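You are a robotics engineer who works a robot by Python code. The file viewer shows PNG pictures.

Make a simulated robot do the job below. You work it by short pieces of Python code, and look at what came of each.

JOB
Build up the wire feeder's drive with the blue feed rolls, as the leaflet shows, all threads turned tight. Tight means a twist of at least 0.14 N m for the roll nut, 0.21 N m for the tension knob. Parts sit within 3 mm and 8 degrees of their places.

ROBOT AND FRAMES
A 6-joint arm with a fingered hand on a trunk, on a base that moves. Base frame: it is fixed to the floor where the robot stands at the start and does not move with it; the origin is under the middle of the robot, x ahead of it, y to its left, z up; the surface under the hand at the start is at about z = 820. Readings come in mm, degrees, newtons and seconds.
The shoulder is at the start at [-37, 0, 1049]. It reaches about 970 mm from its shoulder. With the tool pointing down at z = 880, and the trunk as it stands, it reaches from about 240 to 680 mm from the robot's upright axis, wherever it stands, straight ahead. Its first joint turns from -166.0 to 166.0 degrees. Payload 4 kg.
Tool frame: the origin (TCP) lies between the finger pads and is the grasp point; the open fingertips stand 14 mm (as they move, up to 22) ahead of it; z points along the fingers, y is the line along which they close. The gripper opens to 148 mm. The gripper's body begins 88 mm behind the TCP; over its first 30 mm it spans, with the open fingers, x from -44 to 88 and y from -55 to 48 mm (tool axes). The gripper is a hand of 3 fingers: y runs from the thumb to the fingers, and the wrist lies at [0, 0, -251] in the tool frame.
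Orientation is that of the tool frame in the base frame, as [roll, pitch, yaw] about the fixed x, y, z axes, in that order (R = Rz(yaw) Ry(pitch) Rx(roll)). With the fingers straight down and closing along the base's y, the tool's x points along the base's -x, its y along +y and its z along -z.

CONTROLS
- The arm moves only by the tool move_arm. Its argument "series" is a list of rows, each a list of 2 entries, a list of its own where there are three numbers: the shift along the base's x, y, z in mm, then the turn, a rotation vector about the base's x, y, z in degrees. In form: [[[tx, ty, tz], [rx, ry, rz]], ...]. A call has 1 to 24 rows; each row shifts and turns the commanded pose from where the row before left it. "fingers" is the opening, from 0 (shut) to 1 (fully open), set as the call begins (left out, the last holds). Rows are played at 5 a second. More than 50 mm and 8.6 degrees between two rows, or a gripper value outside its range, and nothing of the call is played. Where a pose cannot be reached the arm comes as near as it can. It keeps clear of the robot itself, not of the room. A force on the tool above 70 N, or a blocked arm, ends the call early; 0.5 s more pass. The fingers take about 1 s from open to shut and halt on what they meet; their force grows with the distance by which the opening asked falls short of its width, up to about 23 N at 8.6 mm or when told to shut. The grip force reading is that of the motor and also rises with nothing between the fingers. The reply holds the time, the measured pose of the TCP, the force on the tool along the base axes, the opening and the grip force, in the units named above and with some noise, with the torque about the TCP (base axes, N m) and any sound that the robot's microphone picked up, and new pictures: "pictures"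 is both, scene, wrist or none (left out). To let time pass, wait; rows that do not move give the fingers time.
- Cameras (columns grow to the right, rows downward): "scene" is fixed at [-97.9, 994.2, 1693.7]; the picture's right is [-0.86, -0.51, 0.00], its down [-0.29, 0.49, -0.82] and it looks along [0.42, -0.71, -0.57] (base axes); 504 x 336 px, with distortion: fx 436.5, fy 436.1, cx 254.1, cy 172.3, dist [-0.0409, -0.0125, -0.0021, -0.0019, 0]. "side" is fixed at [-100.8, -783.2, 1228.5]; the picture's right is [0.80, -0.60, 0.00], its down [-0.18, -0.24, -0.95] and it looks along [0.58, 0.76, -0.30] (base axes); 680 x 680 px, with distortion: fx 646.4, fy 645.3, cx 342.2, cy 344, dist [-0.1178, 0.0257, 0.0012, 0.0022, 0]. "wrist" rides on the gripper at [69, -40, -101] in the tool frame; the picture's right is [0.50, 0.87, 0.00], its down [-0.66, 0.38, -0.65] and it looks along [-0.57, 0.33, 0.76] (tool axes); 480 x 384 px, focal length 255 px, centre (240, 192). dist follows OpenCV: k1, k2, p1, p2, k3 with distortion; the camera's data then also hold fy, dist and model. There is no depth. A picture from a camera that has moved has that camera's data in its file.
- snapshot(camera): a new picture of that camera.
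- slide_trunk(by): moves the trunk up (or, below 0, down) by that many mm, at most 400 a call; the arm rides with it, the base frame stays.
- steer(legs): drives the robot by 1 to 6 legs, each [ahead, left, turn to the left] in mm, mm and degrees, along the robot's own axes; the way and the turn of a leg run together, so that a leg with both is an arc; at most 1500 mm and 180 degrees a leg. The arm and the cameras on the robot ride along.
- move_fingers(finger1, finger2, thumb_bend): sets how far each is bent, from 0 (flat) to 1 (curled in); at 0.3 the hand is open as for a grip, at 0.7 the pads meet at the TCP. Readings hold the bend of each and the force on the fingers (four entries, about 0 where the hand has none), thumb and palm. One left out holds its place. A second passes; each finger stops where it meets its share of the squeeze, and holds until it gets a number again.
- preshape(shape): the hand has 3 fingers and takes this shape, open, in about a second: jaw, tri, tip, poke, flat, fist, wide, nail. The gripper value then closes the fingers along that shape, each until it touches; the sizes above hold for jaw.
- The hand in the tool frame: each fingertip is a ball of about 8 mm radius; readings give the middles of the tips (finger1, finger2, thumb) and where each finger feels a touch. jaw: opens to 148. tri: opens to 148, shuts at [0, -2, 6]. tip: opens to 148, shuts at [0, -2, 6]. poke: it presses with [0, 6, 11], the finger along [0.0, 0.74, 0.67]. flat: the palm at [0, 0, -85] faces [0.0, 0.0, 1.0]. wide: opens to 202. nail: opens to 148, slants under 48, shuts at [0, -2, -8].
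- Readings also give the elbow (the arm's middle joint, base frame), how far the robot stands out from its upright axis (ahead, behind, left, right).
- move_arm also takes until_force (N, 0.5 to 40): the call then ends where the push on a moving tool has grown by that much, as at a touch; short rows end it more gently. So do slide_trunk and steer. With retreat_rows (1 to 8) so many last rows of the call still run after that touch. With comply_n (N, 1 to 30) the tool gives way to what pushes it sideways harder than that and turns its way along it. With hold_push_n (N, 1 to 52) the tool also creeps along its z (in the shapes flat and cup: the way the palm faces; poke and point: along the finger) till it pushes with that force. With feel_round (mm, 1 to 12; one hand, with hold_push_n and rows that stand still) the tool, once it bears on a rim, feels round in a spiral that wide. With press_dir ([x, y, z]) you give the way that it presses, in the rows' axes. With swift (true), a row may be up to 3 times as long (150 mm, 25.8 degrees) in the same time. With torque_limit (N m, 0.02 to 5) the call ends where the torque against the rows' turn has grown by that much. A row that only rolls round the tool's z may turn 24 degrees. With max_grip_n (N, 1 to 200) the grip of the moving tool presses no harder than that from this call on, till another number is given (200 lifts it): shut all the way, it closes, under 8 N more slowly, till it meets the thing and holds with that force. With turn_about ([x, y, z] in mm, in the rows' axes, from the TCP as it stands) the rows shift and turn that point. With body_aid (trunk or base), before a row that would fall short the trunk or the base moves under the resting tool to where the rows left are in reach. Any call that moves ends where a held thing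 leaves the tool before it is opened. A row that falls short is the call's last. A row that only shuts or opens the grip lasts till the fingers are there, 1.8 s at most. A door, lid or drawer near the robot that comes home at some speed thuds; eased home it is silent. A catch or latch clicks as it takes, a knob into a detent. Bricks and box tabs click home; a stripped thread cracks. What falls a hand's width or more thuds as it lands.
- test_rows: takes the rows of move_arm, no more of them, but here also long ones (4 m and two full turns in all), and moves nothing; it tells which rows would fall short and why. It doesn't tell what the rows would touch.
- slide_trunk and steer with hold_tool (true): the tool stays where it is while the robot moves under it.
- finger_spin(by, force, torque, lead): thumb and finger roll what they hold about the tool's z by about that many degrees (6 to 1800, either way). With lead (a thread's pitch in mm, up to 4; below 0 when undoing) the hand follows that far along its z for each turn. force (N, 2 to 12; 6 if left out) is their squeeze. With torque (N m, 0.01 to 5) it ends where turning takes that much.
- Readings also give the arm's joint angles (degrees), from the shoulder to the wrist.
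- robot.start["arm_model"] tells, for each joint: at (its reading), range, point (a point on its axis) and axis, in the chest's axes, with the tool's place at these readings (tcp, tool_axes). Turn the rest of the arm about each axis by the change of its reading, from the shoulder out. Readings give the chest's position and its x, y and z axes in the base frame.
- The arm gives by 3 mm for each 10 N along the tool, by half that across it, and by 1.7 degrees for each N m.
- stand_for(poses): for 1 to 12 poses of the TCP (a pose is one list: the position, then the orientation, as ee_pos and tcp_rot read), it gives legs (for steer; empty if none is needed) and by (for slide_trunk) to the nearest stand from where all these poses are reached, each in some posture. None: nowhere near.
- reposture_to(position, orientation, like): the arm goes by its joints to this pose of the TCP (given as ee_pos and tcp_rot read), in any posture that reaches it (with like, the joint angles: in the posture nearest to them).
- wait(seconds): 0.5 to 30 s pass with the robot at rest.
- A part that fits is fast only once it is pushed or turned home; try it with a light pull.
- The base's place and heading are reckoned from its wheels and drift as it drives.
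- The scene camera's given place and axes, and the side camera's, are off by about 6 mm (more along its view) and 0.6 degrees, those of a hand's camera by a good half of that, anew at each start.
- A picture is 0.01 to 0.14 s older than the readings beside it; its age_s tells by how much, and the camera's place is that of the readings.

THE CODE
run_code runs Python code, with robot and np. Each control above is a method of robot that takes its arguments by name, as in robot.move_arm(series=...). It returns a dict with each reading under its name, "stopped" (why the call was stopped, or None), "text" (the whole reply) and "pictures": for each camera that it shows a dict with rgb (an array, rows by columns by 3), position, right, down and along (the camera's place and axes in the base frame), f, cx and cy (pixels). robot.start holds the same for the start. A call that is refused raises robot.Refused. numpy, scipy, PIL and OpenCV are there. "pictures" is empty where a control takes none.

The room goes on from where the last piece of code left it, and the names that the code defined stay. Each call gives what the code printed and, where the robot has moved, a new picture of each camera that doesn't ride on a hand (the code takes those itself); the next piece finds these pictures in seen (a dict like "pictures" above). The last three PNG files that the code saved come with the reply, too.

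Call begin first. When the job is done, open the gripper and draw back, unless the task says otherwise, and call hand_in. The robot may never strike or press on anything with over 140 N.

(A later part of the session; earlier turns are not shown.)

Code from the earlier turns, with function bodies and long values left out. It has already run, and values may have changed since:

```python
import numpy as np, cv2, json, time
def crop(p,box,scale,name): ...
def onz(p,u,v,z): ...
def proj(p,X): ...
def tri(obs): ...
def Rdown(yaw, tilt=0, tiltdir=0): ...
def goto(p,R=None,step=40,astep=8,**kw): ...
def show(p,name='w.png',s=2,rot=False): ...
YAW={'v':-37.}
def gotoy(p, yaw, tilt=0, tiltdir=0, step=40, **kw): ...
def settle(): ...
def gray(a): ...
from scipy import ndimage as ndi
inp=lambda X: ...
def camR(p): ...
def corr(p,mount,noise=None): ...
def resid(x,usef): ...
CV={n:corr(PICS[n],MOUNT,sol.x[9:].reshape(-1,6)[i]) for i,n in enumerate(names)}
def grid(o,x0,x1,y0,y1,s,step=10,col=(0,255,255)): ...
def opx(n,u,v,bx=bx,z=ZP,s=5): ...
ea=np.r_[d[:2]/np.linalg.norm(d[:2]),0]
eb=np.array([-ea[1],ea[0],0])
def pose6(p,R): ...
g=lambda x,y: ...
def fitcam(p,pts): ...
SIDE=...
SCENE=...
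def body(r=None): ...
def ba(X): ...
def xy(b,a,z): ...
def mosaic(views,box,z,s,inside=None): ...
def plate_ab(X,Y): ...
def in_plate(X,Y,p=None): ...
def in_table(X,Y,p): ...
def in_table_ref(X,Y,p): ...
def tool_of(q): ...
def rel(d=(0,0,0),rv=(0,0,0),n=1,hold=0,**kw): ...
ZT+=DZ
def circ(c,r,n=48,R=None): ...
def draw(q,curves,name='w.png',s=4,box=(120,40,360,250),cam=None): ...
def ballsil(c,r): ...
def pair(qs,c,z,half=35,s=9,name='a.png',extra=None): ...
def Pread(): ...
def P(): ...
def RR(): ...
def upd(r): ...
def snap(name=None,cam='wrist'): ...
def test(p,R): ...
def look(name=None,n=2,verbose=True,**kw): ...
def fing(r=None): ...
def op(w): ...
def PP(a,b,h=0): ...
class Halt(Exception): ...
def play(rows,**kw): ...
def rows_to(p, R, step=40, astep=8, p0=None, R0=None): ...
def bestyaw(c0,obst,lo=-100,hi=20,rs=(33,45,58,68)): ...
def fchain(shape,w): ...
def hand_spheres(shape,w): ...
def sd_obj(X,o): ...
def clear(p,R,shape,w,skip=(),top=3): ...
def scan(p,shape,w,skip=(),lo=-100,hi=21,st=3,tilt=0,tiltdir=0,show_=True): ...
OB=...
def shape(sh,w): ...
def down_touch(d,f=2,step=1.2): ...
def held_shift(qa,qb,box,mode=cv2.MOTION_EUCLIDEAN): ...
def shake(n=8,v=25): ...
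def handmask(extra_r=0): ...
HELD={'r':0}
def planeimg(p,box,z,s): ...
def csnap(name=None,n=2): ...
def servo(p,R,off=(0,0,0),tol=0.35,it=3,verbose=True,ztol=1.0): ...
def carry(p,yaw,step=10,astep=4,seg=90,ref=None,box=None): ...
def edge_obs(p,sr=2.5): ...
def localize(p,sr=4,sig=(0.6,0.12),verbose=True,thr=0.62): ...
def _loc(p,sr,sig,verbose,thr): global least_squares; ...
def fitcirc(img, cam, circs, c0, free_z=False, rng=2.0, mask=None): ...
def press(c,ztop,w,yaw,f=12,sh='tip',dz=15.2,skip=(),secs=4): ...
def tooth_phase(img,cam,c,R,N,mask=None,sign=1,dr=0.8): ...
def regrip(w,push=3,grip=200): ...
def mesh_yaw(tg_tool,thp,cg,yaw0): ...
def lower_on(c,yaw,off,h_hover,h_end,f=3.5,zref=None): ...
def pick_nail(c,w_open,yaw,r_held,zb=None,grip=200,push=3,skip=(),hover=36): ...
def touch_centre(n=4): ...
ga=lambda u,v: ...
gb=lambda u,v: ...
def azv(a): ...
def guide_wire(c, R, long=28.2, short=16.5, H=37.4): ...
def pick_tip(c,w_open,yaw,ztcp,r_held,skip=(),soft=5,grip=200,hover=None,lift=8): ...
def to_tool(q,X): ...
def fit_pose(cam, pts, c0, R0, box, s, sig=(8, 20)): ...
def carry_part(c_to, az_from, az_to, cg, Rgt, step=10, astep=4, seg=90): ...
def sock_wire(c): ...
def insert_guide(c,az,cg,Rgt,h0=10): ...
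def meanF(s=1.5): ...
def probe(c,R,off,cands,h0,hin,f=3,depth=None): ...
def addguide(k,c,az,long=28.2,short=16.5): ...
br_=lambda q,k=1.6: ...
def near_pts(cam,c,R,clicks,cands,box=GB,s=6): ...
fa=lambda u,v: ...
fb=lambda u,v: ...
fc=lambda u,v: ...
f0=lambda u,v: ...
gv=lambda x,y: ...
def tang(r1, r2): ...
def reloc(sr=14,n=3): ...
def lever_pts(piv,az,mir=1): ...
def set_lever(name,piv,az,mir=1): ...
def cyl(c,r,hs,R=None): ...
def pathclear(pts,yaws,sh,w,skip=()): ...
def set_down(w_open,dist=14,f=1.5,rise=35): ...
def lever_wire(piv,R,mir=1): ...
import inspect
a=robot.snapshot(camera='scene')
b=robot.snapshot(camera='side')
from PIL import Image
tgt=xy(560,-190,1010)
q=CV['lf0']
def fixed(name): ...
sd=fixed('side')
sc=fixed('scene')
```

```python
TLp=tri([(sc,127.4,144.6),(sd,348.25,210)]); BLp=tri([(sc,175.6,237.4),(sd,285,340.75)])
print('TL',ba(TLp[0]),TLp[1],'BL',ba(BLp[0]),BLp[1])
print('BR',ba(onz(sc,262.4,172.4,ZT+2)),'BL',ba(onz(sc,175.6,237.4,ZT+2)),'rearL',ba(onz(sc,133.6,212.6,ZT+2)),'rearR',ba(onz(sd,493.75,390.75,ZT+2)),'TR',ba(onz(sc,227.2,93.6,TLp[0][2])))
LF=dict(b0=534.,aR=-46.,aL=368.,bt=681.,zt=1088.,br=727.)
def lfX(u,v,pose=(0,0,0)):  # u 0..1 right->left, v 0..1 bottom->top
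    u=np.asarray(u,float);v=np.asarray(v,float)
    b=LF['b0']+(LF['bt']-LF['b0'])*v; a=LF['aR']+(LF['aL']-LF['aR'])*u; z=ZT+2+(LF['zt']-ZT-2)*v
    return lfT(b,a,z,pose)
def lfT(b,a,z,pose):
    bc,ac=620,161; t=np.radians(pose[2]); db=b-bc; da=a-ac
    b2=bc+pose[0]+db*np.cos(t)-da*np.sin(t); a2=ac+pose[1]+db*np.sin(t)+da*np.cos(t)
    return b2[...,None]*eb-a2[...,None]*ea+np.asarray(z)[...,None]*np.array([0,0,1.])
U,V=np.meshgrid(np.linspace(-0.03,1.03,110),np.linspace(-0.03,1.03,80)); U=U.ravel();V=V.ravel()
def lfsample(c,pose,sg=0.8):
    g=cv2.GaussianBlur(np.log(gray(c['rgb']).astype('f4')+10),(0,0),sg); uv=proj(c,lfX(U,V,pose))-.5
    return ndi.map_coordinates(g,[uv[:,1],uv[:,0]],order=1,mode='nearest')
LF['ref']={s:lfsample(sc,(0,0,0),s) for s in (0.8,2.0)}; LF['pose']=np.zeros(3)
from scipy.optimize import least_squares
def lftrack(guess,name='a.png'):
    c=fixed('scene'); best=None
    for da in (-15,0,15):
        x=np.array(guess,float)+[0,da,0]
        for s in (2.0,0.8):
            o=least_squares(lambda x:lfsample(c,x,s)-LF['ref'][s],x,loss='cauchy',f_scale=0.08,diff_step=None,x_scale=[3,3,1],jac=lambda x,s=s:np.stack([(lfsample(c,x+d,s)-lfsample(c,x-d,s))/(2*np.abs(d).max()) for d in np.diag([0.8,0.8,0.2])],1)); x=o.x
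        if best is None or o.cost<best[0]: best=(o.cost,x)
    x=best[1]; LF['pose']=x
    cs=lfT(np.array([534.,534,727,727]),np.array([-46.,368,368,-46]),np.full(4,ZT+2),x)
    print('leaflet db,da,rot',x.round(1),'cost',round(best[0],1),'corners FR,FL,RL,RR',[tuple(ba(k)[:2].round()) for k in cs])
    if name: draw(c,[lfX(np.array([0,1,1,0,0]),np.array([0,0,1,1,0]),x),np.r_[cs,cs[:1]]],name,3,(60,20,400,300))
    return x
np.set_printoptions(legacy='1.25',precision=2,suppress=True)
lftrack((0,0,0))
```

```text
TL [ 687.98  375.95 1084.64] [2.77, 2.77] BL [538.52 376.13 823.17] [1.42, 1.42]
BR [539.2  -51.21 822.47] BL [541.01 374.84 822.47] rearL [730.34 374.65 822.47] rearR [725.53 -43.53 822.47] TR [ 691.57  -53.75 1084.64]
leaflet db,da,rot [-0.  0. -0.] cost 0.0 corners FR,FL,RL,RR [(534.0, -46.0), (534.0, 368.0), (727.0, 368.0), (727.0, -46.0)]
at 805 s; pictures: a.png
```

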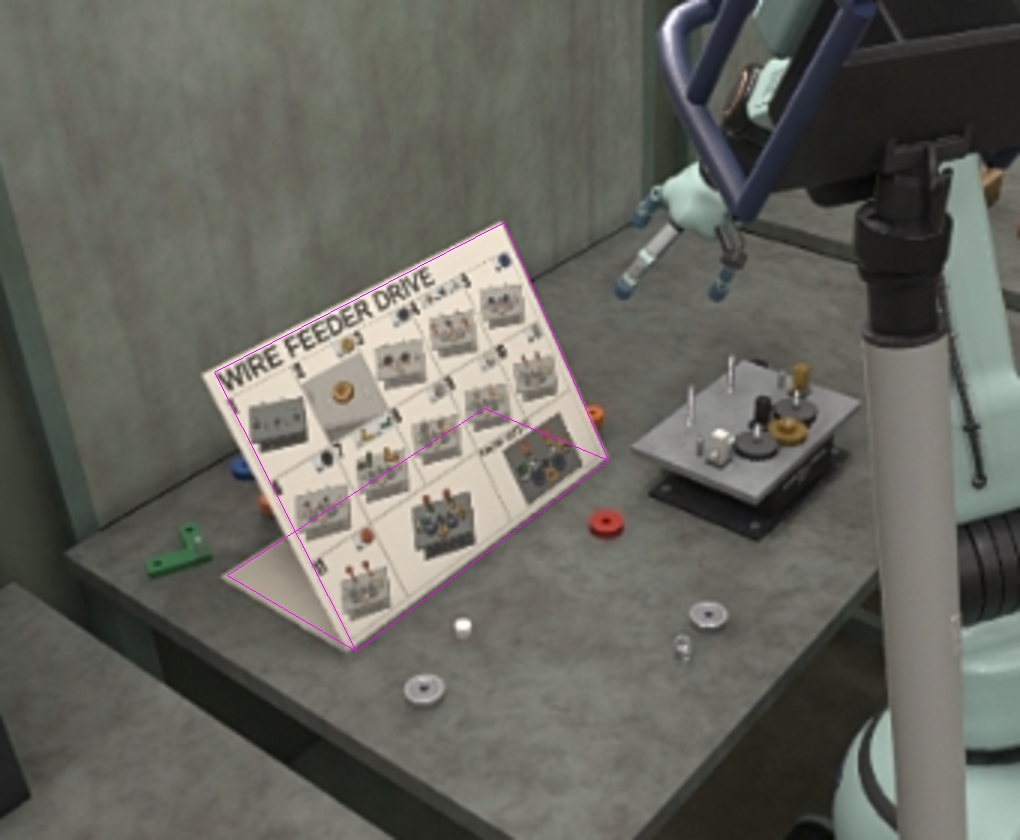

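```python
LF.update(b0=538.,aL=374.,bt=687.,zt=1084.6)
LF['ref']={s:lfsample(sc,(0,0,0),s) for s in (0.8,2.0)}
def lftrack(guess,name='a.png'):
    c=fixed('scene'); best=None
    for da in (-15,0,15):
        x=np.array(guess,float)+[0,da,0]
        for s in (2.0,0.8):
            o=least_squares(lambda x:lfsample(c,x,s)-LF['ref'][s],x,loss='cauchy',f_scale=0.08,x_scale=[3,3,1],jac=lambda x,s=s:np.stack([(lfsample(c,x+d,s)-lfsample(c,x-d,s))/(2*np.abs(d).max()) for d in np.diag([0.8,0.8,0.2])],1)); x=o.x
        if best is None or o.cost<best[0]: best=(o.cost,x)
    x=best[1]; LF['pose']=x
    cs=lfT(np.array([538.,538,727,727]),np.array([-46.,374,374,-46]),np.full(4,ZT+2),x)
    print('leaflet db,da,rot',x.round(1),'cost',round(best[0],1),'corners FR,FL,RL,RR',[tuple(ba(k)[:2].round()) for k in cs])
    if name: draw(c,[lfX(np.array([0,1,1,0,0]),np.array([0,0,1,1,0]),x),np.r_[cs,cs[:1]]],name,3,(60,20,400,300))
    return x
RL=Rdown(-67.1,30,-7.1)
goto(xy(623,-150,961),RL,step=20); q=look('lf1'); print(ba(q['T']))
for k in range(4):
    r=rel(-ea*10,n=3,until_force=5); F=meanF(0.5); fing(); print(ba(P()),r['stopped'])
    if r['stopped']: break
lftrack((0,15,0)); show(csnap(),'w.png',2)
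```

```text
tool [ 598.98 -226.51  960.78] lean [28.25 -3.69] yaw -63.77 n 643  read [ 596.52 -225.67  960.94]
[ 622.41 -150.59  960.78]
  width 128.3 grip 0.0 ff [0.0, 0.0, 0.0, 0.0, 0.0, 0.0] tips [[63.8, 36.9, 5.9], [-62.8, 36.7, 6.4], [-0.3, -73.3, 5.6]] touch None F [0.23, -0.2, 0.28] T [-0.01, -0.03, 0.0]
[ 622.34 -140.57  960.85] None
  width 128.3 grip 0.1 ff [0.1, 0.0, 0.1, 0.0, 0.0, 0.1] tips [[63.8, 36.9, 5.9], [-62.8, 36.7, 6.4], [-0.3, -73.3, 5.6]] touch None F [0.09, 0.11, 0.63] T [0.0, -0.02, 0.02]
[ 622.24 -130.55  960.88] None
  width 129.8 grip 0.0 ff [0.9, 0.1, 0.0, 0.1, 0.1, 0.0] tips [[62.9, 36.7, 5.9], [-62.8, 36.7, 6.4], [-0.3, -73.3, 5.6]] touch [[71.5, 41.5, -10.6], None, None] F [0.12, -0.75, 0.04] T [0.01, 0.0, 0.01]
[ 622.08 -120.33  961.04] None
  width 128.9 grip 0.0 ff [0.7, 0.1, 0.0, 0.0, 0.0, 0.0] tips [[62.6, 35.6, 6.2], [-62.8, 36.7, 6.4], [-0.3, -73.3, 5.6]] touch [[71.8, 42.1, -9.7], None, None] F [0.4, -0.32, -0.18] T [0.0, -0.01, 0.02]
[ 622.03 -110.34  961.18] None
leaflet db,da,rot [ 1.1 16.8  0.2] cost 3.1 corners FR,FL,RL,RR [(540.0, -29.0), (538.0, 391.0), (727.0, 391.0), (729.0, -29.0)]
at 812 s; pictures: scene, side, a.png, w.png
```

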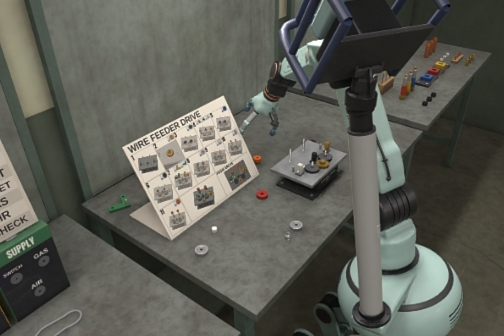

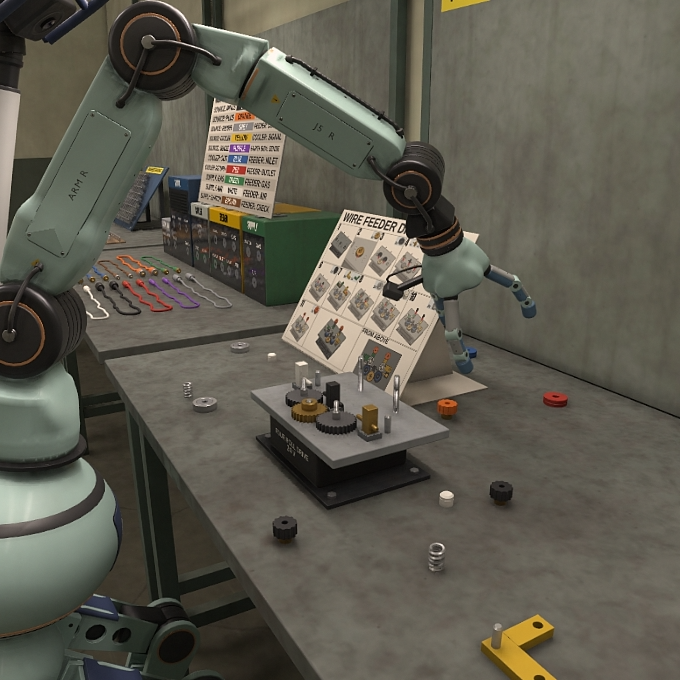

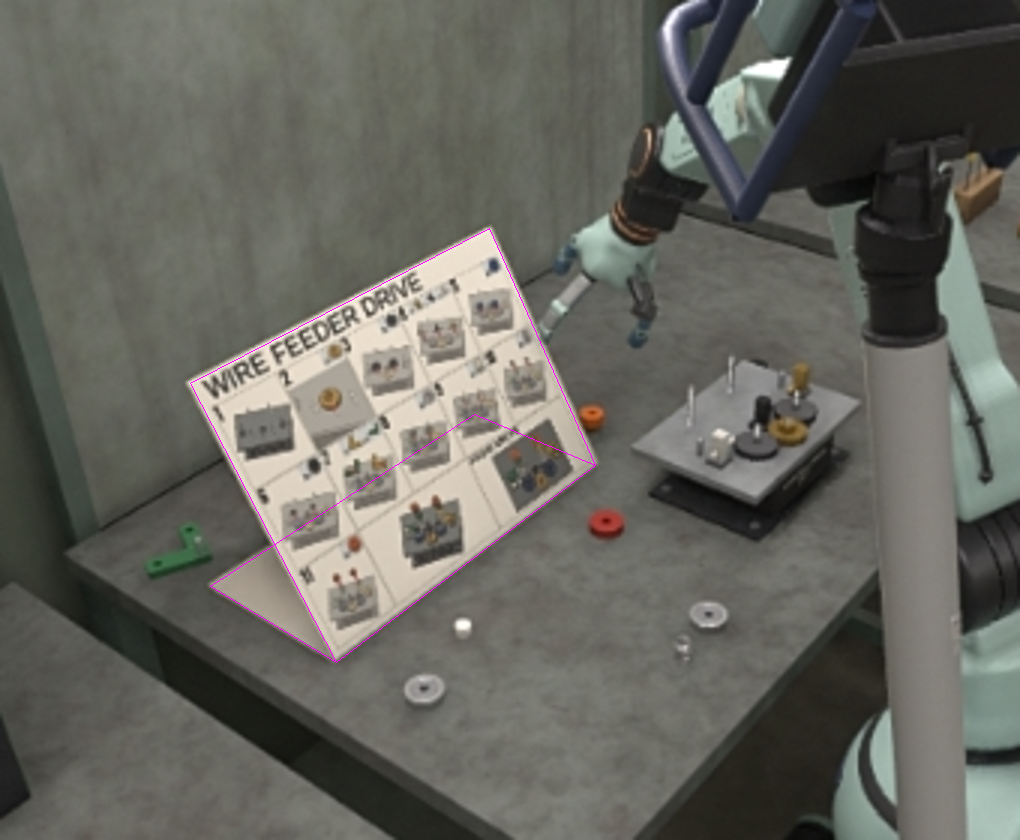

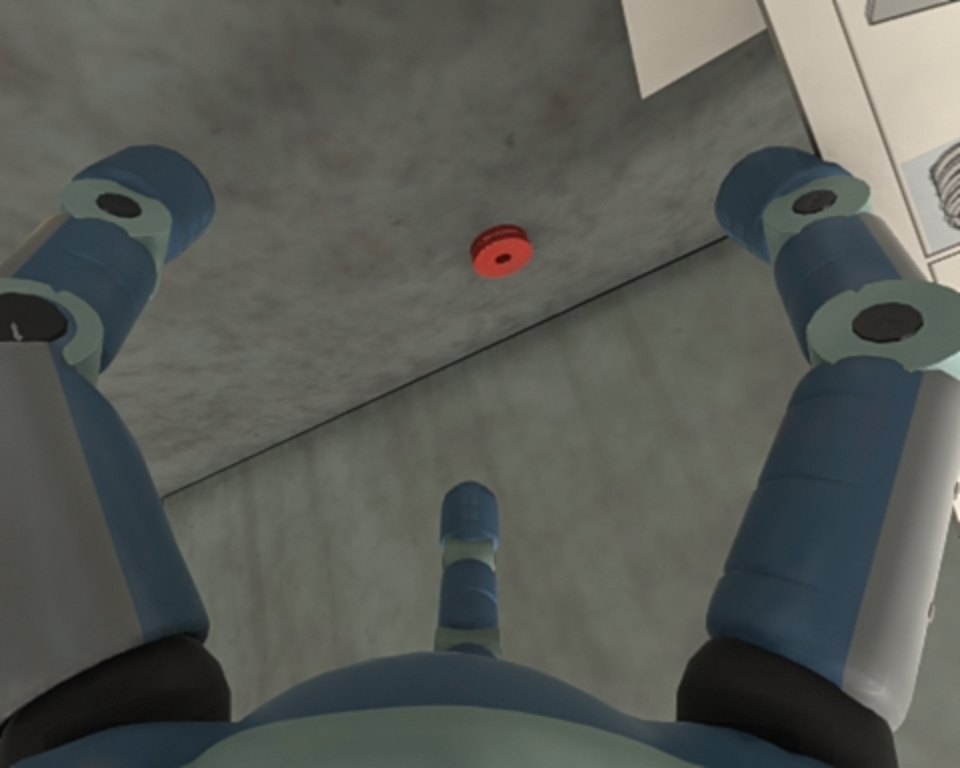

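```python
r=rel(-ea*25,n=8,until_force=5); fing(); lftrack((1,42,0),None)
rel(ea*50,n=4)
K1=np.array([574.69,-160.87])
print(ba(np.r_[K1,0]))
# yaw so that the camera and the wide side face away from the leaflet
for y in (-67,-7,-97,-127): 
    Sp=hand_spheres('tip',46); X=np.r_[K1,ZT+24]+Rdown(y).apply(Sp[:,:3]); B=np.array([ba(x) for x in X]); 
    print(y,'leftmost a',(B[:,1]+Sp[:,3]).max().round(1),clear(np.r_[K1,ZT+24],Rdown(y),'tip',46,('knob1',)))
```

```text
width 130.0 grip 0.0 ff [0.6, 0.0, 0.0, 0.0, 0.0, 0.0] tips [[63.0, 36.7, 5.8], [-62.8, 36.7, 6.4], [-0.3, -73.3, 5.6]] touch [[69.8, 42.3, -8.9], None, None] F [-0.8, -0.5, -0.5] T [0.02, -0.05, 0.0]
leaflet db,da,rot [ 1.9 41.3  0.2] cost 3.1 corners FR,FL,RL,RR [(541.0, -5.0), (539.0, 415.0), (728.0, 416.0), (730.0, -4.0)]
[590.19 -88.47   0.  ]
-67 leftmost a -20.9 [(58.1, 'postL'), (60.9, 'plate'), (74.6, 'foot')]
-7 leftmost a -40.0 [(58.2, 'postR'), (60.5, 'plate'), (66.0, 'postL')]
-97 leftmost a 7.5 [(53.5, 'plate'), (69.0, 'foot'), (71.7, 'motor')]
-127 leftmost a 17.9 [(60.8, 'plate'), (74.5, 'foot'), (78.9, 'motor')]
at 815 s; pictures: scene, side
```

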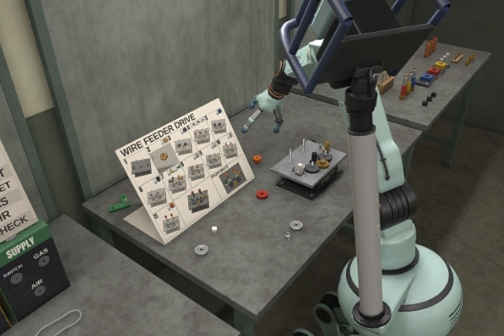

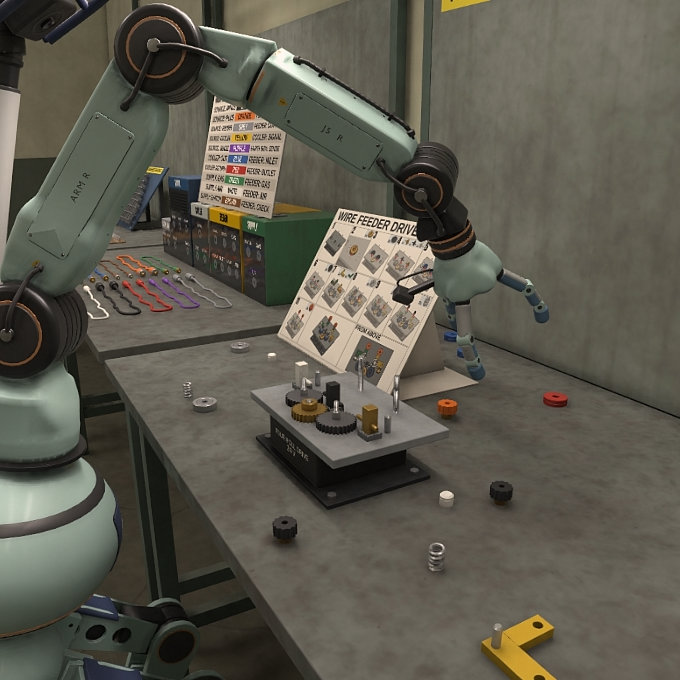

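```python
shape('tip',48)
gotoy(xy(595,-150,930),-7.1); gotoy(np.r_[K1,ZT+62],-7.1,step=15); q=servo(np.r_[K1,ZT+62],Rdown(-7.1)); body()
c,s=fitcirc(q['rgb'],q,[(0,15.5,0,0,360)],np.r_[K1,ZT+24]); print(c,s)
draw(q,cyl(np.r_[c[:2],ZT],16,[10,24])+cyl(np.r_[c[:2],ZT],8,[0]),'w.png',5,(160,40,320,200))
```

```text
servo err [-0.23  0.12 -0.45] rot [0.25 0.1  0.16] iters 1 n 164 med 0.3
{'ee_pos': [576.1, -158.7, 883.0], 'joint angles': [19.2, 26.4, 0.0, 83.2, 4.1, 59.5, -110.4], 'trunk travel left (down, up)': [-149.0, 167.0], 'robot x, y, heading': [91.5, 70.3, -6.5], 'stands out': [574.0, 316.0, 353.0, 260.0], 'chest position': [24.7, 83.9, 1006.2], 'chest axes': [[0.974, -0.1128, -0.1963], [0.1151, 0.9934, 0.0], [0.195, -0.0226, 0.9806]]} None
[ 575.09 -160.77  844.47] 0.4479755
at 823 s; pictures: scene, side, w.png
```

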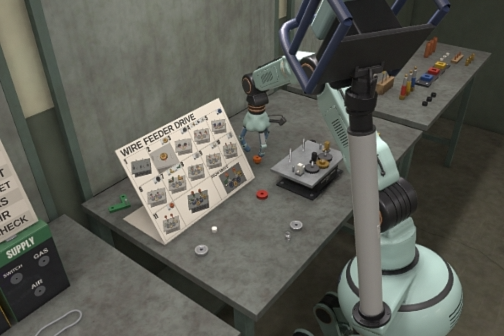

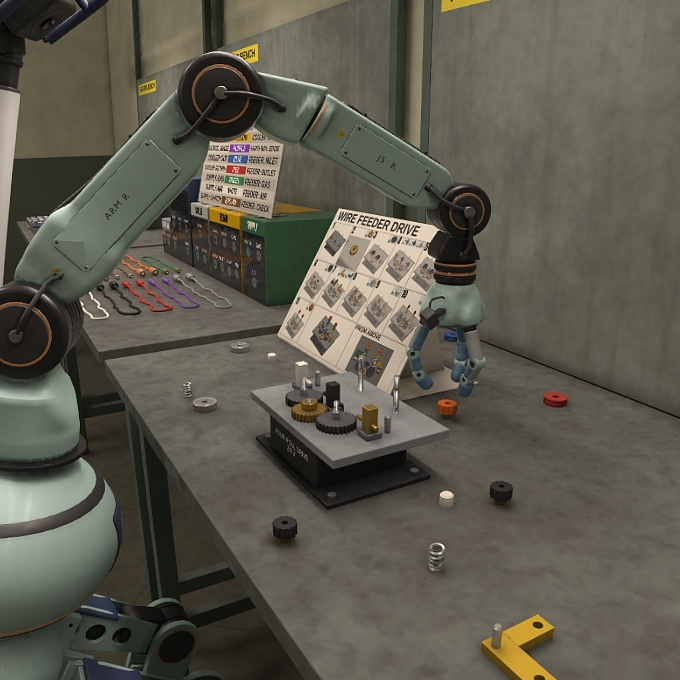

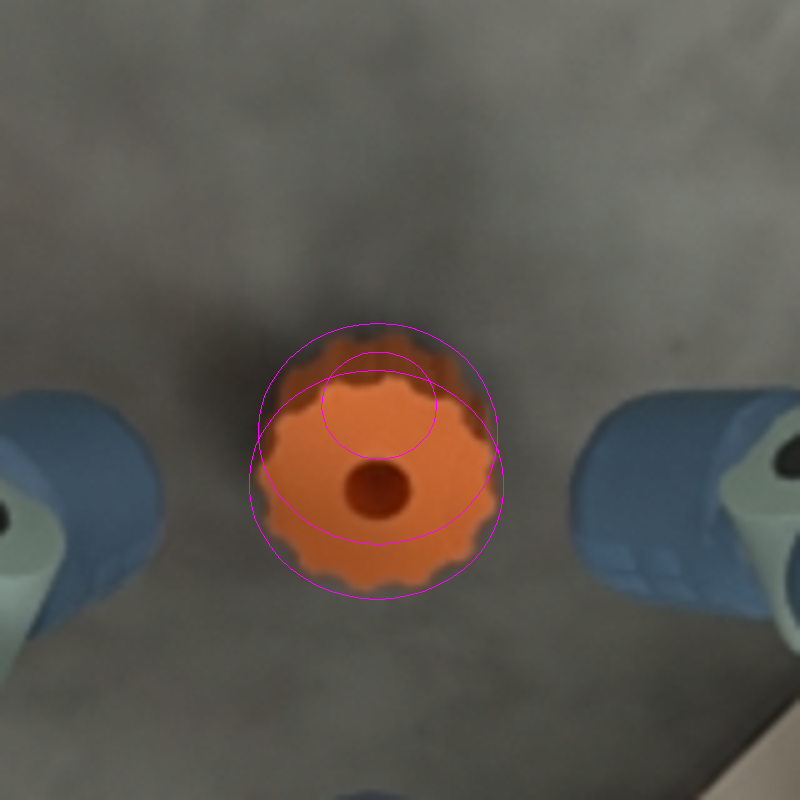

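```python
K1=c[:2].copy()
q0,q1=pick_tip(K1,44,-7.1,ZT+23,16,skip=('knob1',),soft=5,grip=200,hover=ZT+48,lift=8)
print(touch_centre())
q2=look(); draw(q2,cyl(q2['T']+[0,0,-23],15,[11,24]),'w.png',4,(140,40,340,240))
```

```text
clear [(58.3, 'postR'), (59.9, 'plate'), (65.9, 'postL')]
  servo err [0.27 0.06 0.73] rot [0.32 0.06 0.18] iters 0 n 138 med 0.33
  servo err [ 0.3   0.37 -0.19] rot [-0.14  0.17 -0.11] iters 2 n 100 med 0.3
  width 27.7 grip 3.6 ff [3.0, 2.5, 0.1, 0.0, 3.0, 0.0] tips [[18.9, 11.2, 6.0], [-18.9, 11.1, 5.3], [0.0, -20.1, 4.7]] touch [[13.8, 9.6, 7.1], [-12.5, 9.3, 5.6], [0.5, -14.5, 6.0]] F [-0.01, 0.13, 0.03] T [-0.01, -0.01, -0.02]
  width 27.5 grip 15.8 ff [13.6, 13.5, 0.0, 0.0, 13.4, 0.0] tips [[18.1, 10.3, 5.9], [-17.9, 9.8, 4.7], [0.2, -19.2, 5.5]] touch [[12.7, 9.1, 4.7], [-12.5, 8.4, 4.5], [0.0, -14.2, 4.9]] F [-0.05, 0.15, 0.21] T [0.0, 0.0, -0.01]
  tool [ 575.02 -161.22  843.43] lean [0.19 0.16] yaw -7.01 n 90  read [ 573.38 -159.31  843.64]
  width 27.5 grip 16.2 ff [13.6, 13.5, 0.0, 0.0, 13.3, 0.0] tips [[18.1, 10.3, 5.9], [-17.9, 9.8, 4.7], [0.2, -19.2, 5.5]] touch [[12.3, 9.5, 5.0], [-12.3, 7.5, 5.6], [0.7, -13.8, 5.2]] F [0.22, -0.19, -0.17] T [0.02, 0.01, -0.01]
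(array([0.11, 1.69]), 14.844091599306111, array([4.85, 4.85, 5.  ]))
  tool [ 575.65 -160.84  851.59] lean [0.22 0.09] yaw -7.05 n 107  read [ 575.28 -160.12  850.84]
at 836 s; pictures: scene, side, w.png
```

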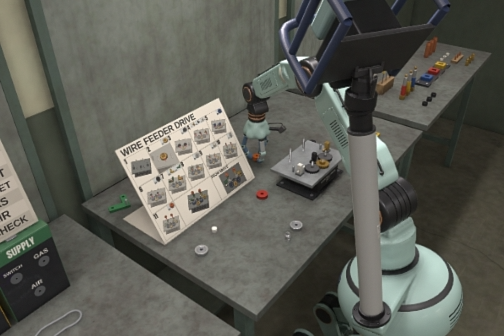

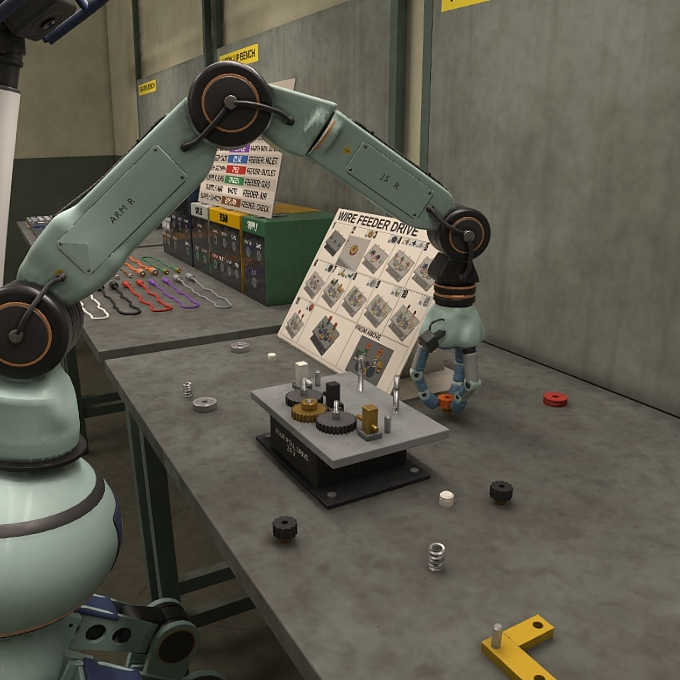

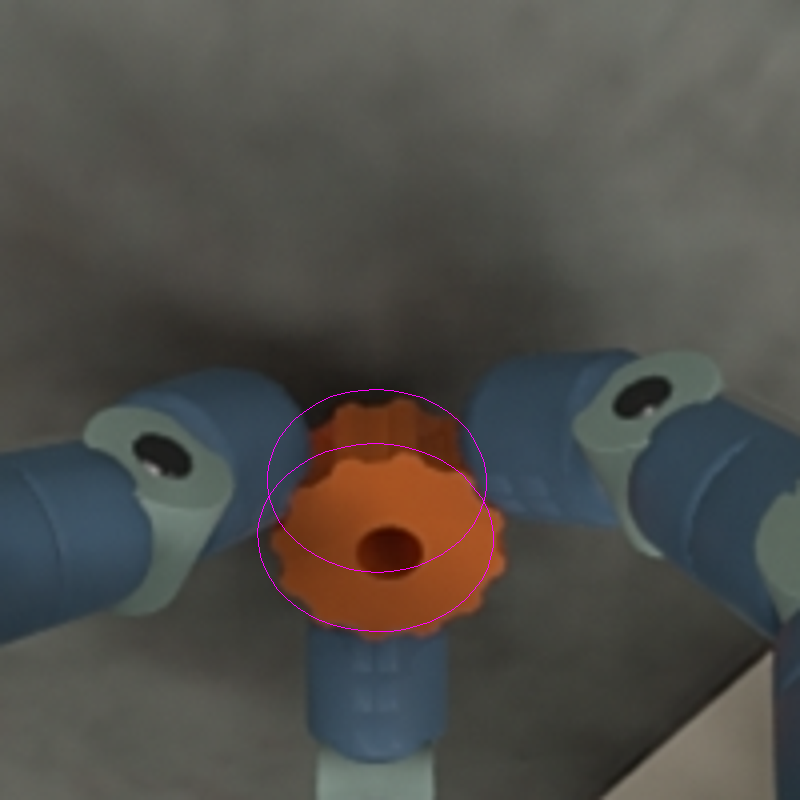

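```python
z=P()[2]
pts=[P(),xy(565,-380,z),xy(457,-437,z)]
print(pathclear(pts,[-7.1,-30,-45],'tip',30,('knob1',)))
ref=csnap(n=1); box=(205,150,270,205)
carry(pts[1],-30,ref=ref,box=box); carry(pts[2],-45,ref=ref,box=box)
q=set_down(46); print(q['T'])
q=look(); c,s=fitcirc(q['rgb'],q,[(0,14.5,0,0,360),(0,3.9,1,0,360)],np.r_[q['T'][:2],ZT+24],rng=3); print(c,s)
K1=c[:2].copy(); OB['knob1']=('c',np.r_[K1,ZT],15.5,ZT,ZT+24)
draw(q,cyl(np.r_[c[:2],ZT],15,[11,24]),'w.png',5,(160,40,320,200))
```

```text
(34.3, 'nut2')
   at [ 560. -232.  852.] w 25.9 ff 17.6 19.6 7.8  held shift: no match
   at [ 544. -304.  852.] w 24.9 ff 19.3 20.1 5.0  held shift px [3.73 4.2 ] rot 1.5 cc 0.926
   at [ 528. -375.  852.] w 24.6 ff 19.3 20.3 4.9  held shift px [3.67 4.12] rot 1.5 cc 0.918
   at [ 514. -447.  851.] w 25.6 ff 18.3 19.3 7.0  held shift px [-0.32  1.14] rot -0.8 cc 0.927
   at [ 456. -468.  851.] w 25.5 ff 17.2 18.8 7.5  held shift px [-0.14  0.97] rot -1.1 cc 0.892
   at [ 400. -491.  852.] w 25.6 ff 16.4 19.0 7.9  held shift px [-0.32  1.06] rot -0.5 cc 0.915
STOPPED stopped in row 15: the force on the tool changed by as much as was asked; the commanded pose now lies on the row's line, as far along as the tool got
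  tool [ 400.4  -491.13  843.41] lean [-0.26 -0.06] yaw -44.95 n 211  read [ 399.5  -490.6   843.84]
[ 400.4  -491.13  843.41]
  tool [ 400.01 -491.09  877.89] lean [-0.22 -0.05] yaw -44.96 n 442  read [ 400.01 -489.61  876.84]
[ 403.01 -490.19  844.47] 1.4584055
at 856 s; pictures: scene, side, w.png
```

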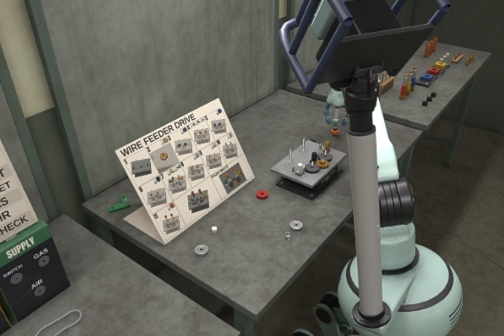

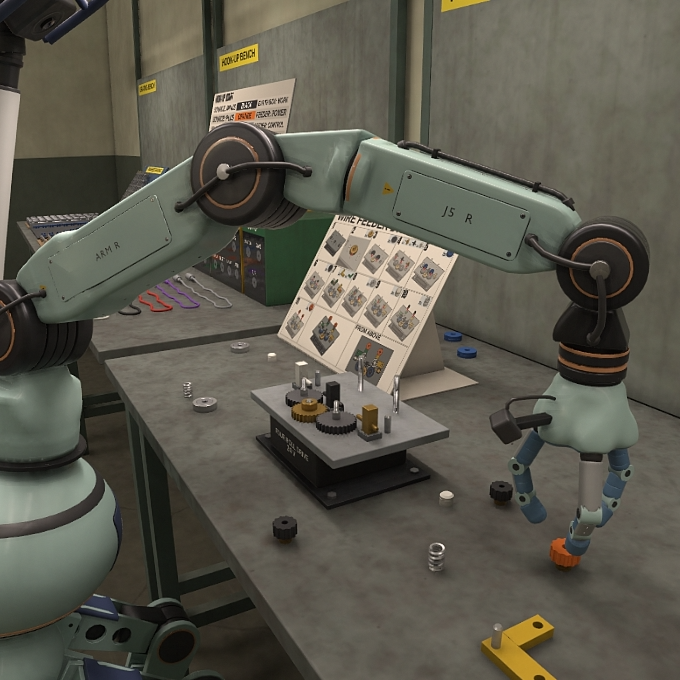

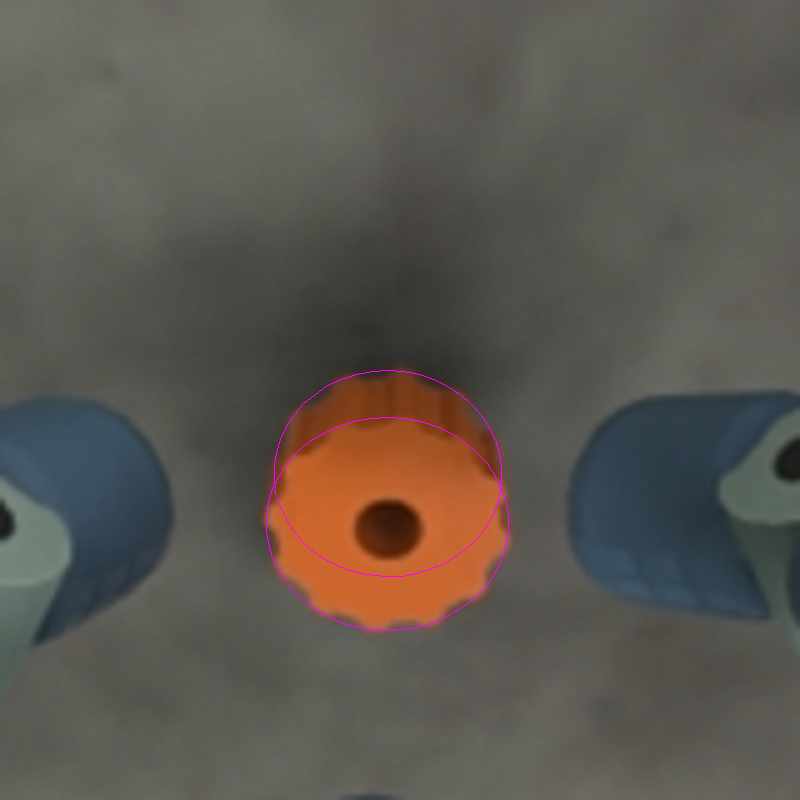

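```python
sc2=fixed('scene')
print('neighbour corner',ba(onz(sc2,64,215,ZT)),'neighbour edge',ba(onz(sc2,238,333,ZT)),'box foot',ba(onz(sc2,69,281,ZT)))
RR_=Rdown(-7.1,30,-7.1)
rel((0,0,60),n=3); gotoy(xy(430,-380,1010),-30)
gotoy(xy(430,100,1010),-7.1); gotoy(xy(430,480,1010),-7.1)
print(test(xy(623,520,961),RR_)[:200])
shape('tip',130)
gotoy(xy(520,525,1000),-7.1,30,-7.1); body(); q=look('lf2'); show(q,'w.png',2)
```

```text
neighbour corner [899.86 515.67 820.47] neighbour edge [189.19 516.28 820.47] box foot [645.54 665.07 820.47]
every row is in reach
fingertips at the last pose, as now bent (base frame): [[665.0, 459.0, 943.0], [711.0, 453.0, 970.0], [682.0, 409.0, 956.0]]
{'ee_pos': [581.0, 458.3, 999.9], 'joint angles': [-54.9, 24.3, 0.0, 78.9, -39.4, 57.6, -18.9], 'trunk travel left (down, up)': [-149.0, 167.0], 'robot x, y, heading': [91.5, 70.3, -6.5], 'stands out': [514.0, 316.0, 491.0, 260.0], 'chest position': [24.7, 83.9, 1006.2], 'chest axes': [[0.974, -0.1128, -0.1963], [0.1151, 0.9934, 0.0], [0.1949, -0.0226, 0.9806]]} None
  tool [ 581.67  456.92 1000.01] lean [28.02 -3.53] yaw -6.89 n 0  read [580.13 457.57 999.94]
at 868 s; pictures: scene, side, w.png
```

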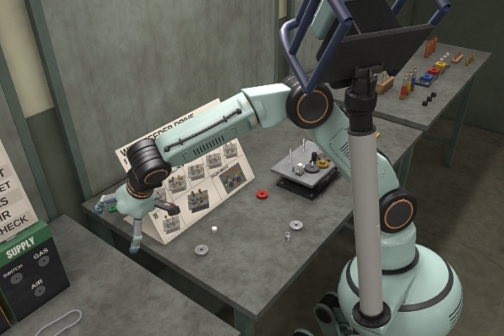

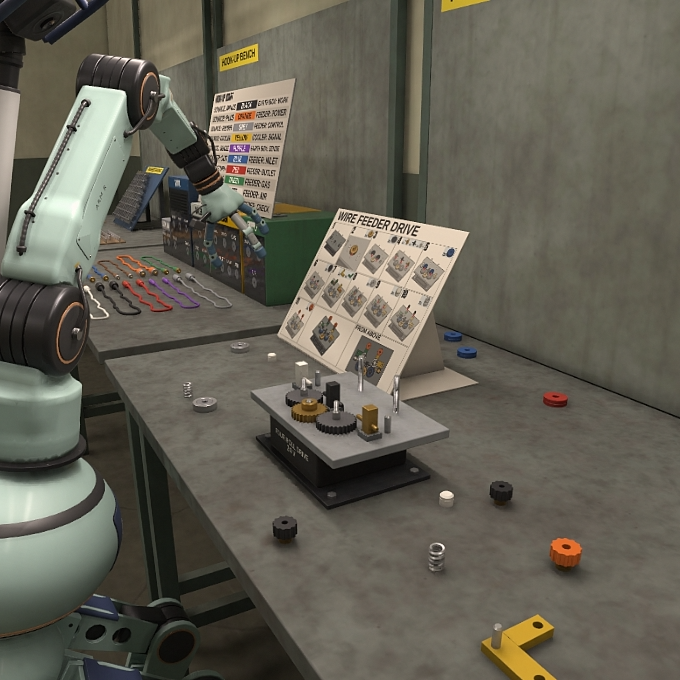

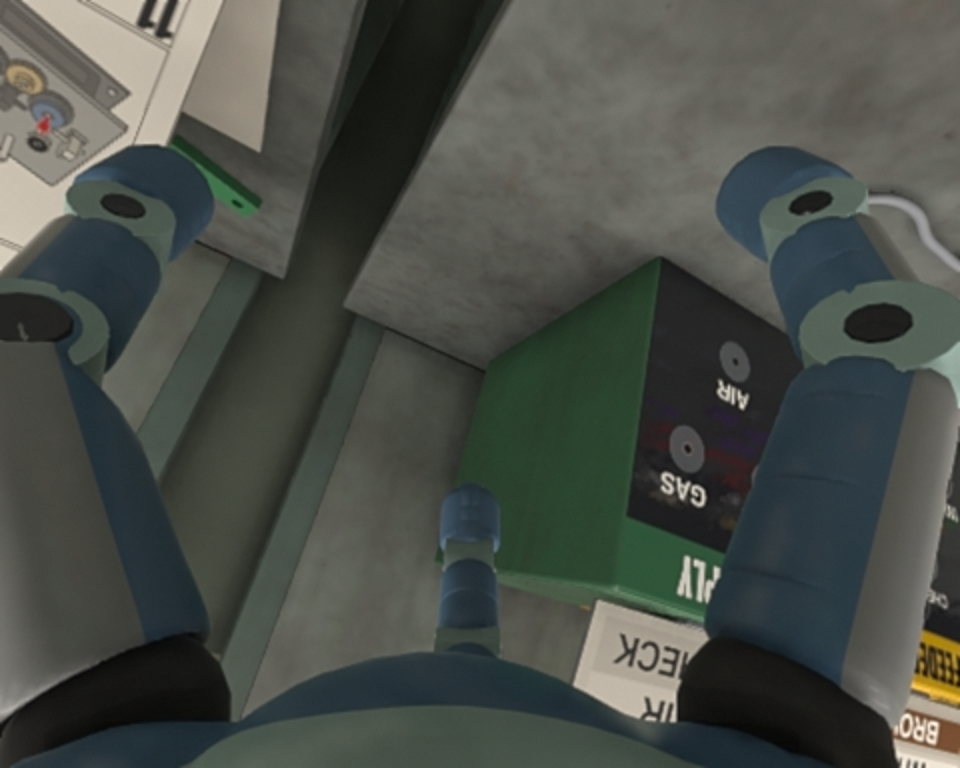

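```python
sd2=fixed('side'); LF['refsd']={s:lfsample(sd2,LF['pose'],s) for s in (0.8,2.0)}
def lftrack(guess,name='a.png',cams=('scene','side')):
    cs_={k:fixed(k) for k in cams}; best=None
    def res(x,s): return np.concatenate([lfsample(c,x,s)-LF['ref' if k=='scene' else 'refsd'][s] for k,c in cs_.items()])
    for da in (-12,0,12):
        x=np.array(guess,float)+[0,da,0]
        for s in (2.0,0.8):
            o=least_squares(lambda x:res(x,s),x,loss='cauchy',f_scale=0.08,x_scale=[3,3,1],max_nfev=25,jac=lambda x,s=s:np.stack([(res(x+d,s)-res(x-d,s))/(2*np.abs(d).max()) for d in np.diag([0.8,0.8,0.2])],1)); x=o.x
        if best is None or o.cost<best[0]: best=(o.cost,x)
    x=best[1]; LF['pose']=x
    cs=lfT(np.array([538.,538,727,727]),np.array([-46.,374,374,-46]),np.full(4,ZT+2),x)
    print('leaflet db,da,rot',x.round(1),'cost',round(best[0],1),'corners FR,FL,RL,RR',[tuple(ba(k)[:2].round()) for k in cs])
    if name:
        cv=[lfX(np.array([0,1,1,0,0]),np.array([0,0,1,1,0]),x),np.r_[cs,cs[:1]]]
        if 'scene' in cs_: draw(cs_['scene'],cv,name,3,(60,20,400,300))
        if 'side' in cs_: draw(cs_['side'],cv,'b.png',2.5,(260,160,680,520))
    return x
goto(xy(622,520,961),RR_,step=20); show(csnap(),'w.png',2)
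for k in range(3):
    r=rel(ea*35,n=8,until_force=5); fing(); print(ba(P()),r['stopped'])
    if r['stopped']: break
x=lftrack((2,ba(P())[1]-82-374,0))
```

```text
width 130.6 grip 0.0 ff [0.0, 0.0, 0.1, 0.0, 0.7, 0.0] tips [[62.6, 36.3, 6.2], [-62.6, 36.8, 6.0], [-0.1, -73.2, 5.7]] touch [None, None, [0.6, -80.6, -6.0]] F [0.3, 0.1, -0.2] T [0.01, 0.04, 0.0]
[621.79 484.33 961.16] None
  width 131.3 grip 0.1 ff [0.0, 0.1, 0.0, 0.1, 0.3, 0.0] tips [[62.6, 36.3, 6.2], [-62.6, 36.8, 6.0], [-0.1, -72.6, 7.6]] touch None F [0.3, 0.4, 0.7] T [0.02, -0.03, 0.01]
[622.14 449.67 961.2 ] None
  width 130.9 grip 0.1 ff [0.1, 0.1, 0.0, 0.0, 0.7, 0.0] tips [[62.6, 36.3, 6.2], [-62.6, 36.8, 6.0], [0.4, -72.4, 5.6]] touch [None, None, [-0.5, -80.4, -6.1]] F [0.2, 0.4, 0.8] T [0.0, 0.0, 0.02]
[622.24 415.25 960.97] None
leaflet db,da,rot [  3.3 -40.9   0.5] cost 54.3 corners FR,FL,RL,RR [(543.0, -88.0), (539.0, 332.0), (728.0, 334.0), (732.0, -86.0)]
at 876 s; pictures: scene, side, w.png, a.png, b.png
```

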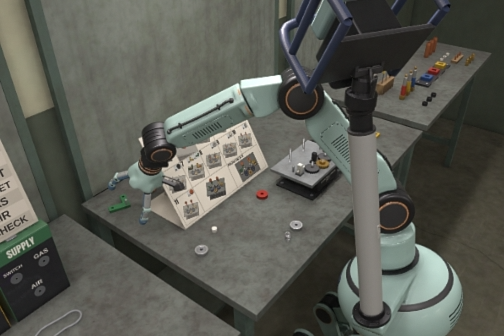

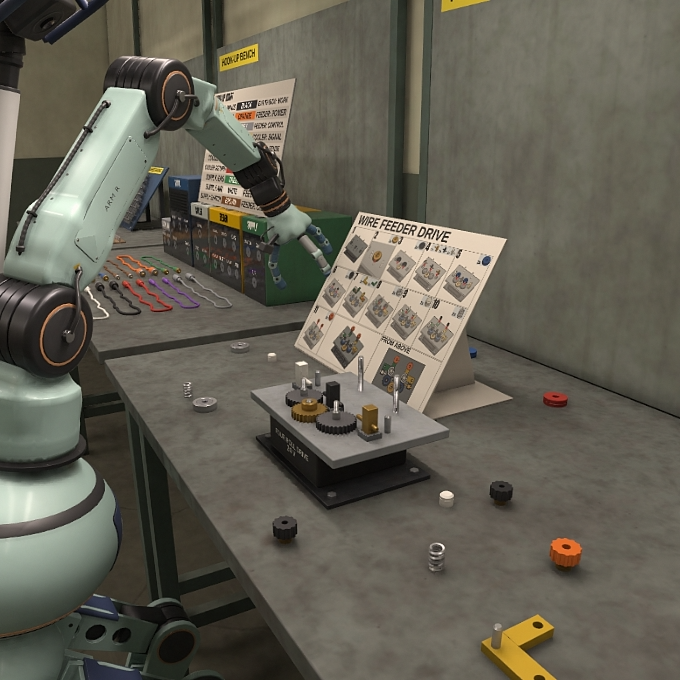

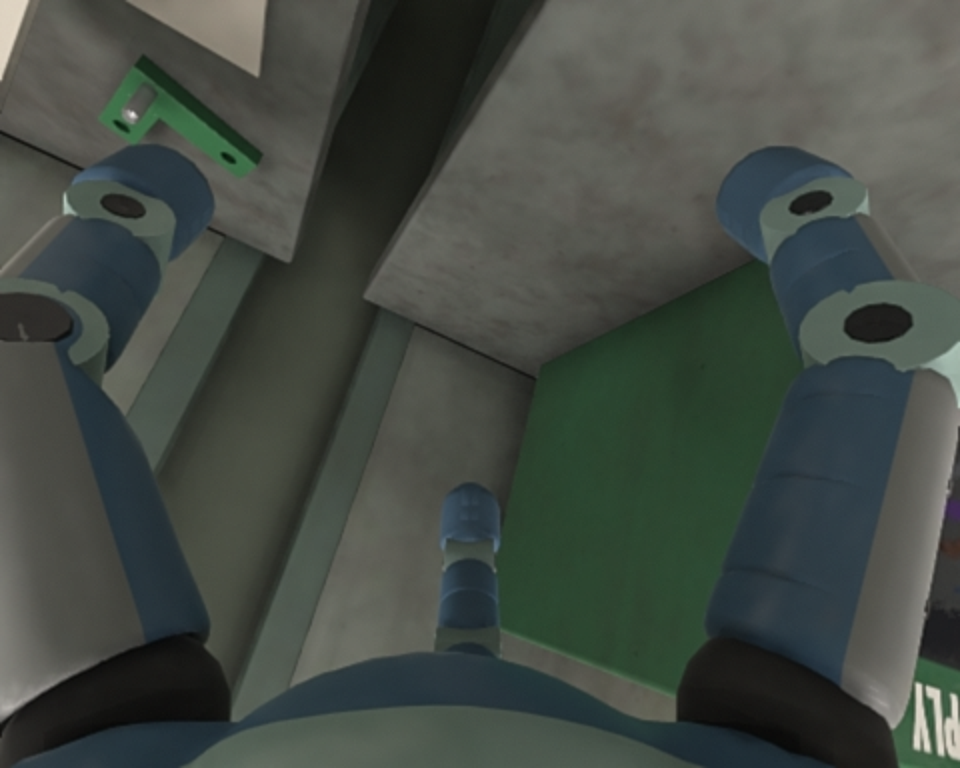

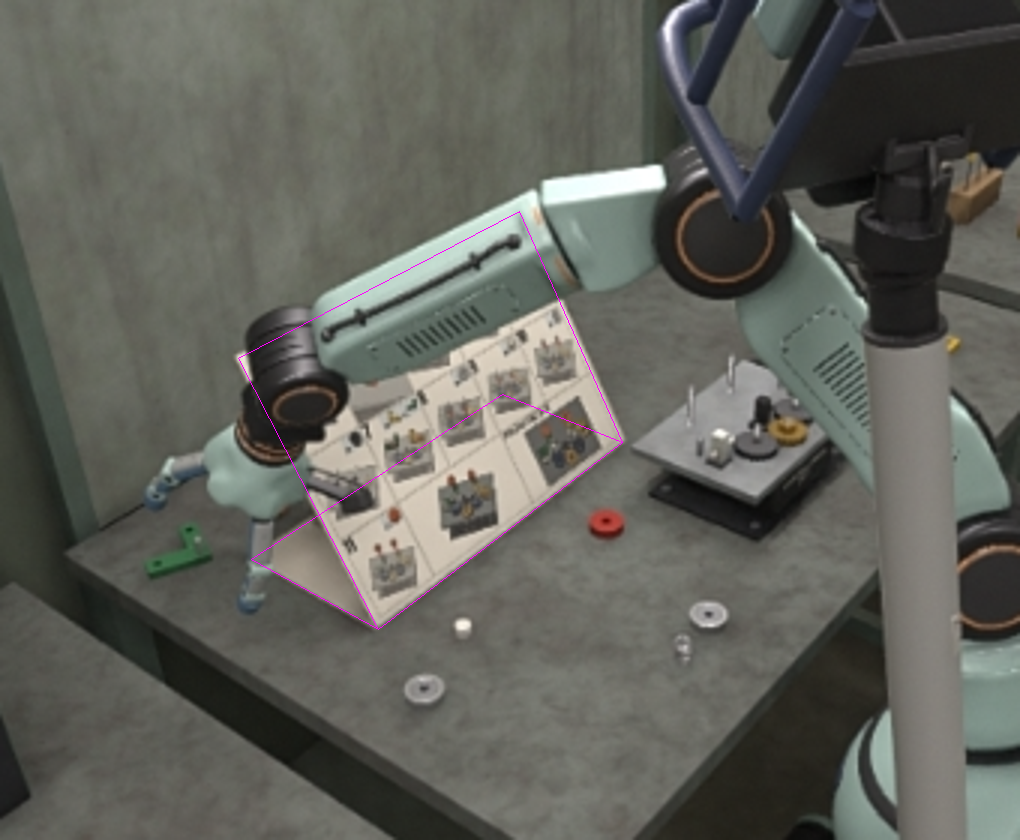

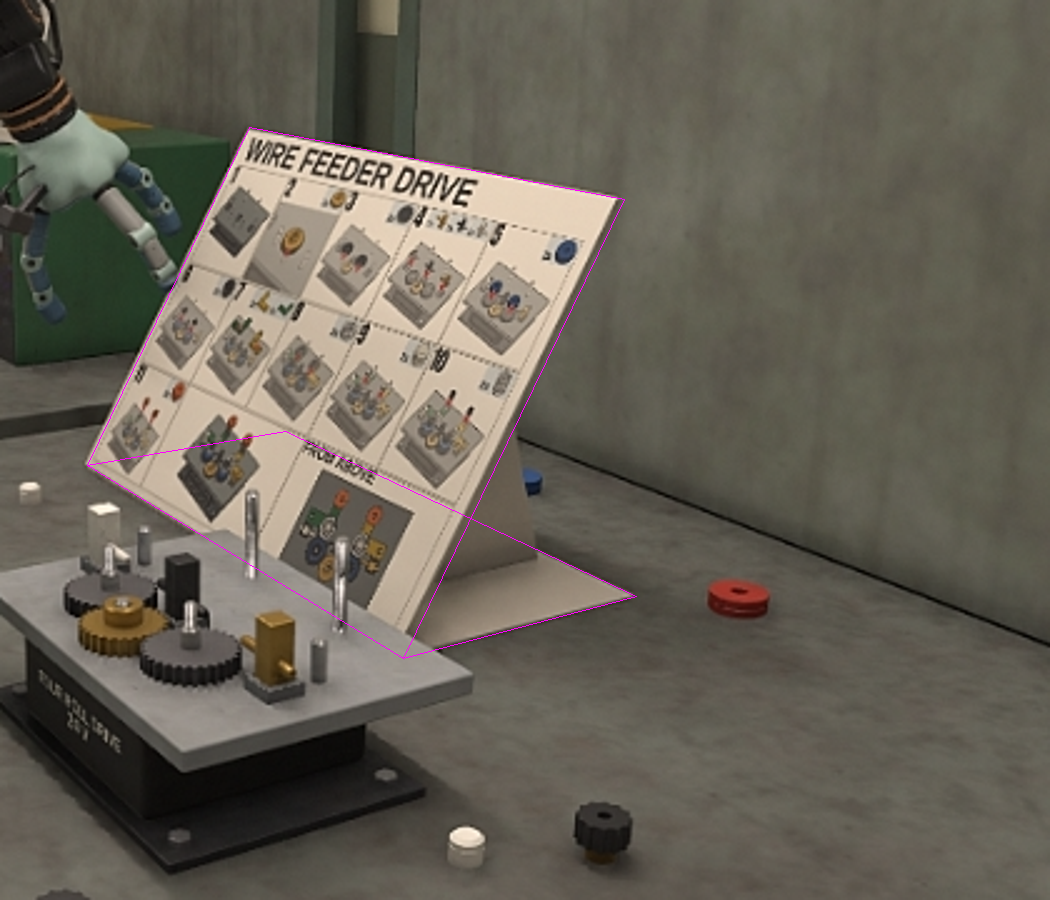

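```python
def lfcorners(x=None):
    x=LF['pose'] if x is None else x
    return np.array([ba(k)[:2] for k in lfT(np.array([538.,538,727,727]),np.array([-46.,374,374,-46]),np.full(4,ZT+2),x)])
rel(-ea*4,n=1); rel(eb*4+np.array([0,0,7]),n=2)
for k in range(4):
    r=rel(ea*(65+(4 if k==0 else 0)),n=14,until_force=5); print(ba(P()),r['stopped'],r.get('touch'),r['finger forces'][4])
    x=lftrack((LF['pose'][0],ba(P())[1]-82-374,LF['pose'][2]),None,cams=('side',)); cs=lfcorners()
    if r['stopped'] or cs[2:,0].max()>744 or cs[:2,0].min()<522: break
x=lftrack(x)
```

```text
[626.29 350.27 967.78] None [None, None, [-0.1, -82.9, -7.3]] 0.8
leaflet db,da,rot [   5.9 -103.6    0.8] cost 14.8 corners FR,FL,RL,RR [(547.0, -151.0), (541.0, 269.0), (730.0, 272.0), (736.0, -148.0)]
[625.41 285.65 967.66] None [None, None, [-0.3, -81.8, -7.3]] 0.6
leaflet db,da,rot [   7.4 -166.1    1.2] cost 17.9 corners FR,FL,RL,RR [(550.0, -214.0), (541.0, 206.0), (730.0, 210.0), (739.0, -210.0)]
[625.25 220.58 968.25] None [None, None, [-0.4, -80.4, -7.1]] 0.6
leaflet db,da,rot [   9.  -230.9    1.4] cost 20.7 corners FR,FL,RL,RR [(552.0, -279.0), (542.0, 141.0), (731.0, 146.0), (741.0, -274.0)]
[625.45 155.34 968.45] None [None, None, [0.2, -81.7, -7.4]] 0.7
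leaflet db,da,rot [   9.9 -295.8    1.9] cost 23.6 corners FR,FL,RL,RR [(555.0, -344.0), (541.0, 75.0), (730.0, 82.0), (744.0, -338.0)]
leaflet db,da,rot [   3.6 -302.1    1.2] cost 79.7 corners FR,FL,RL,RR [(546.0, -350.0), (537.0, 70.0), (726.0, 74.0), (735.0, -346.0)]
at 890 s; pictures: scene, side, a.png, b.png
```

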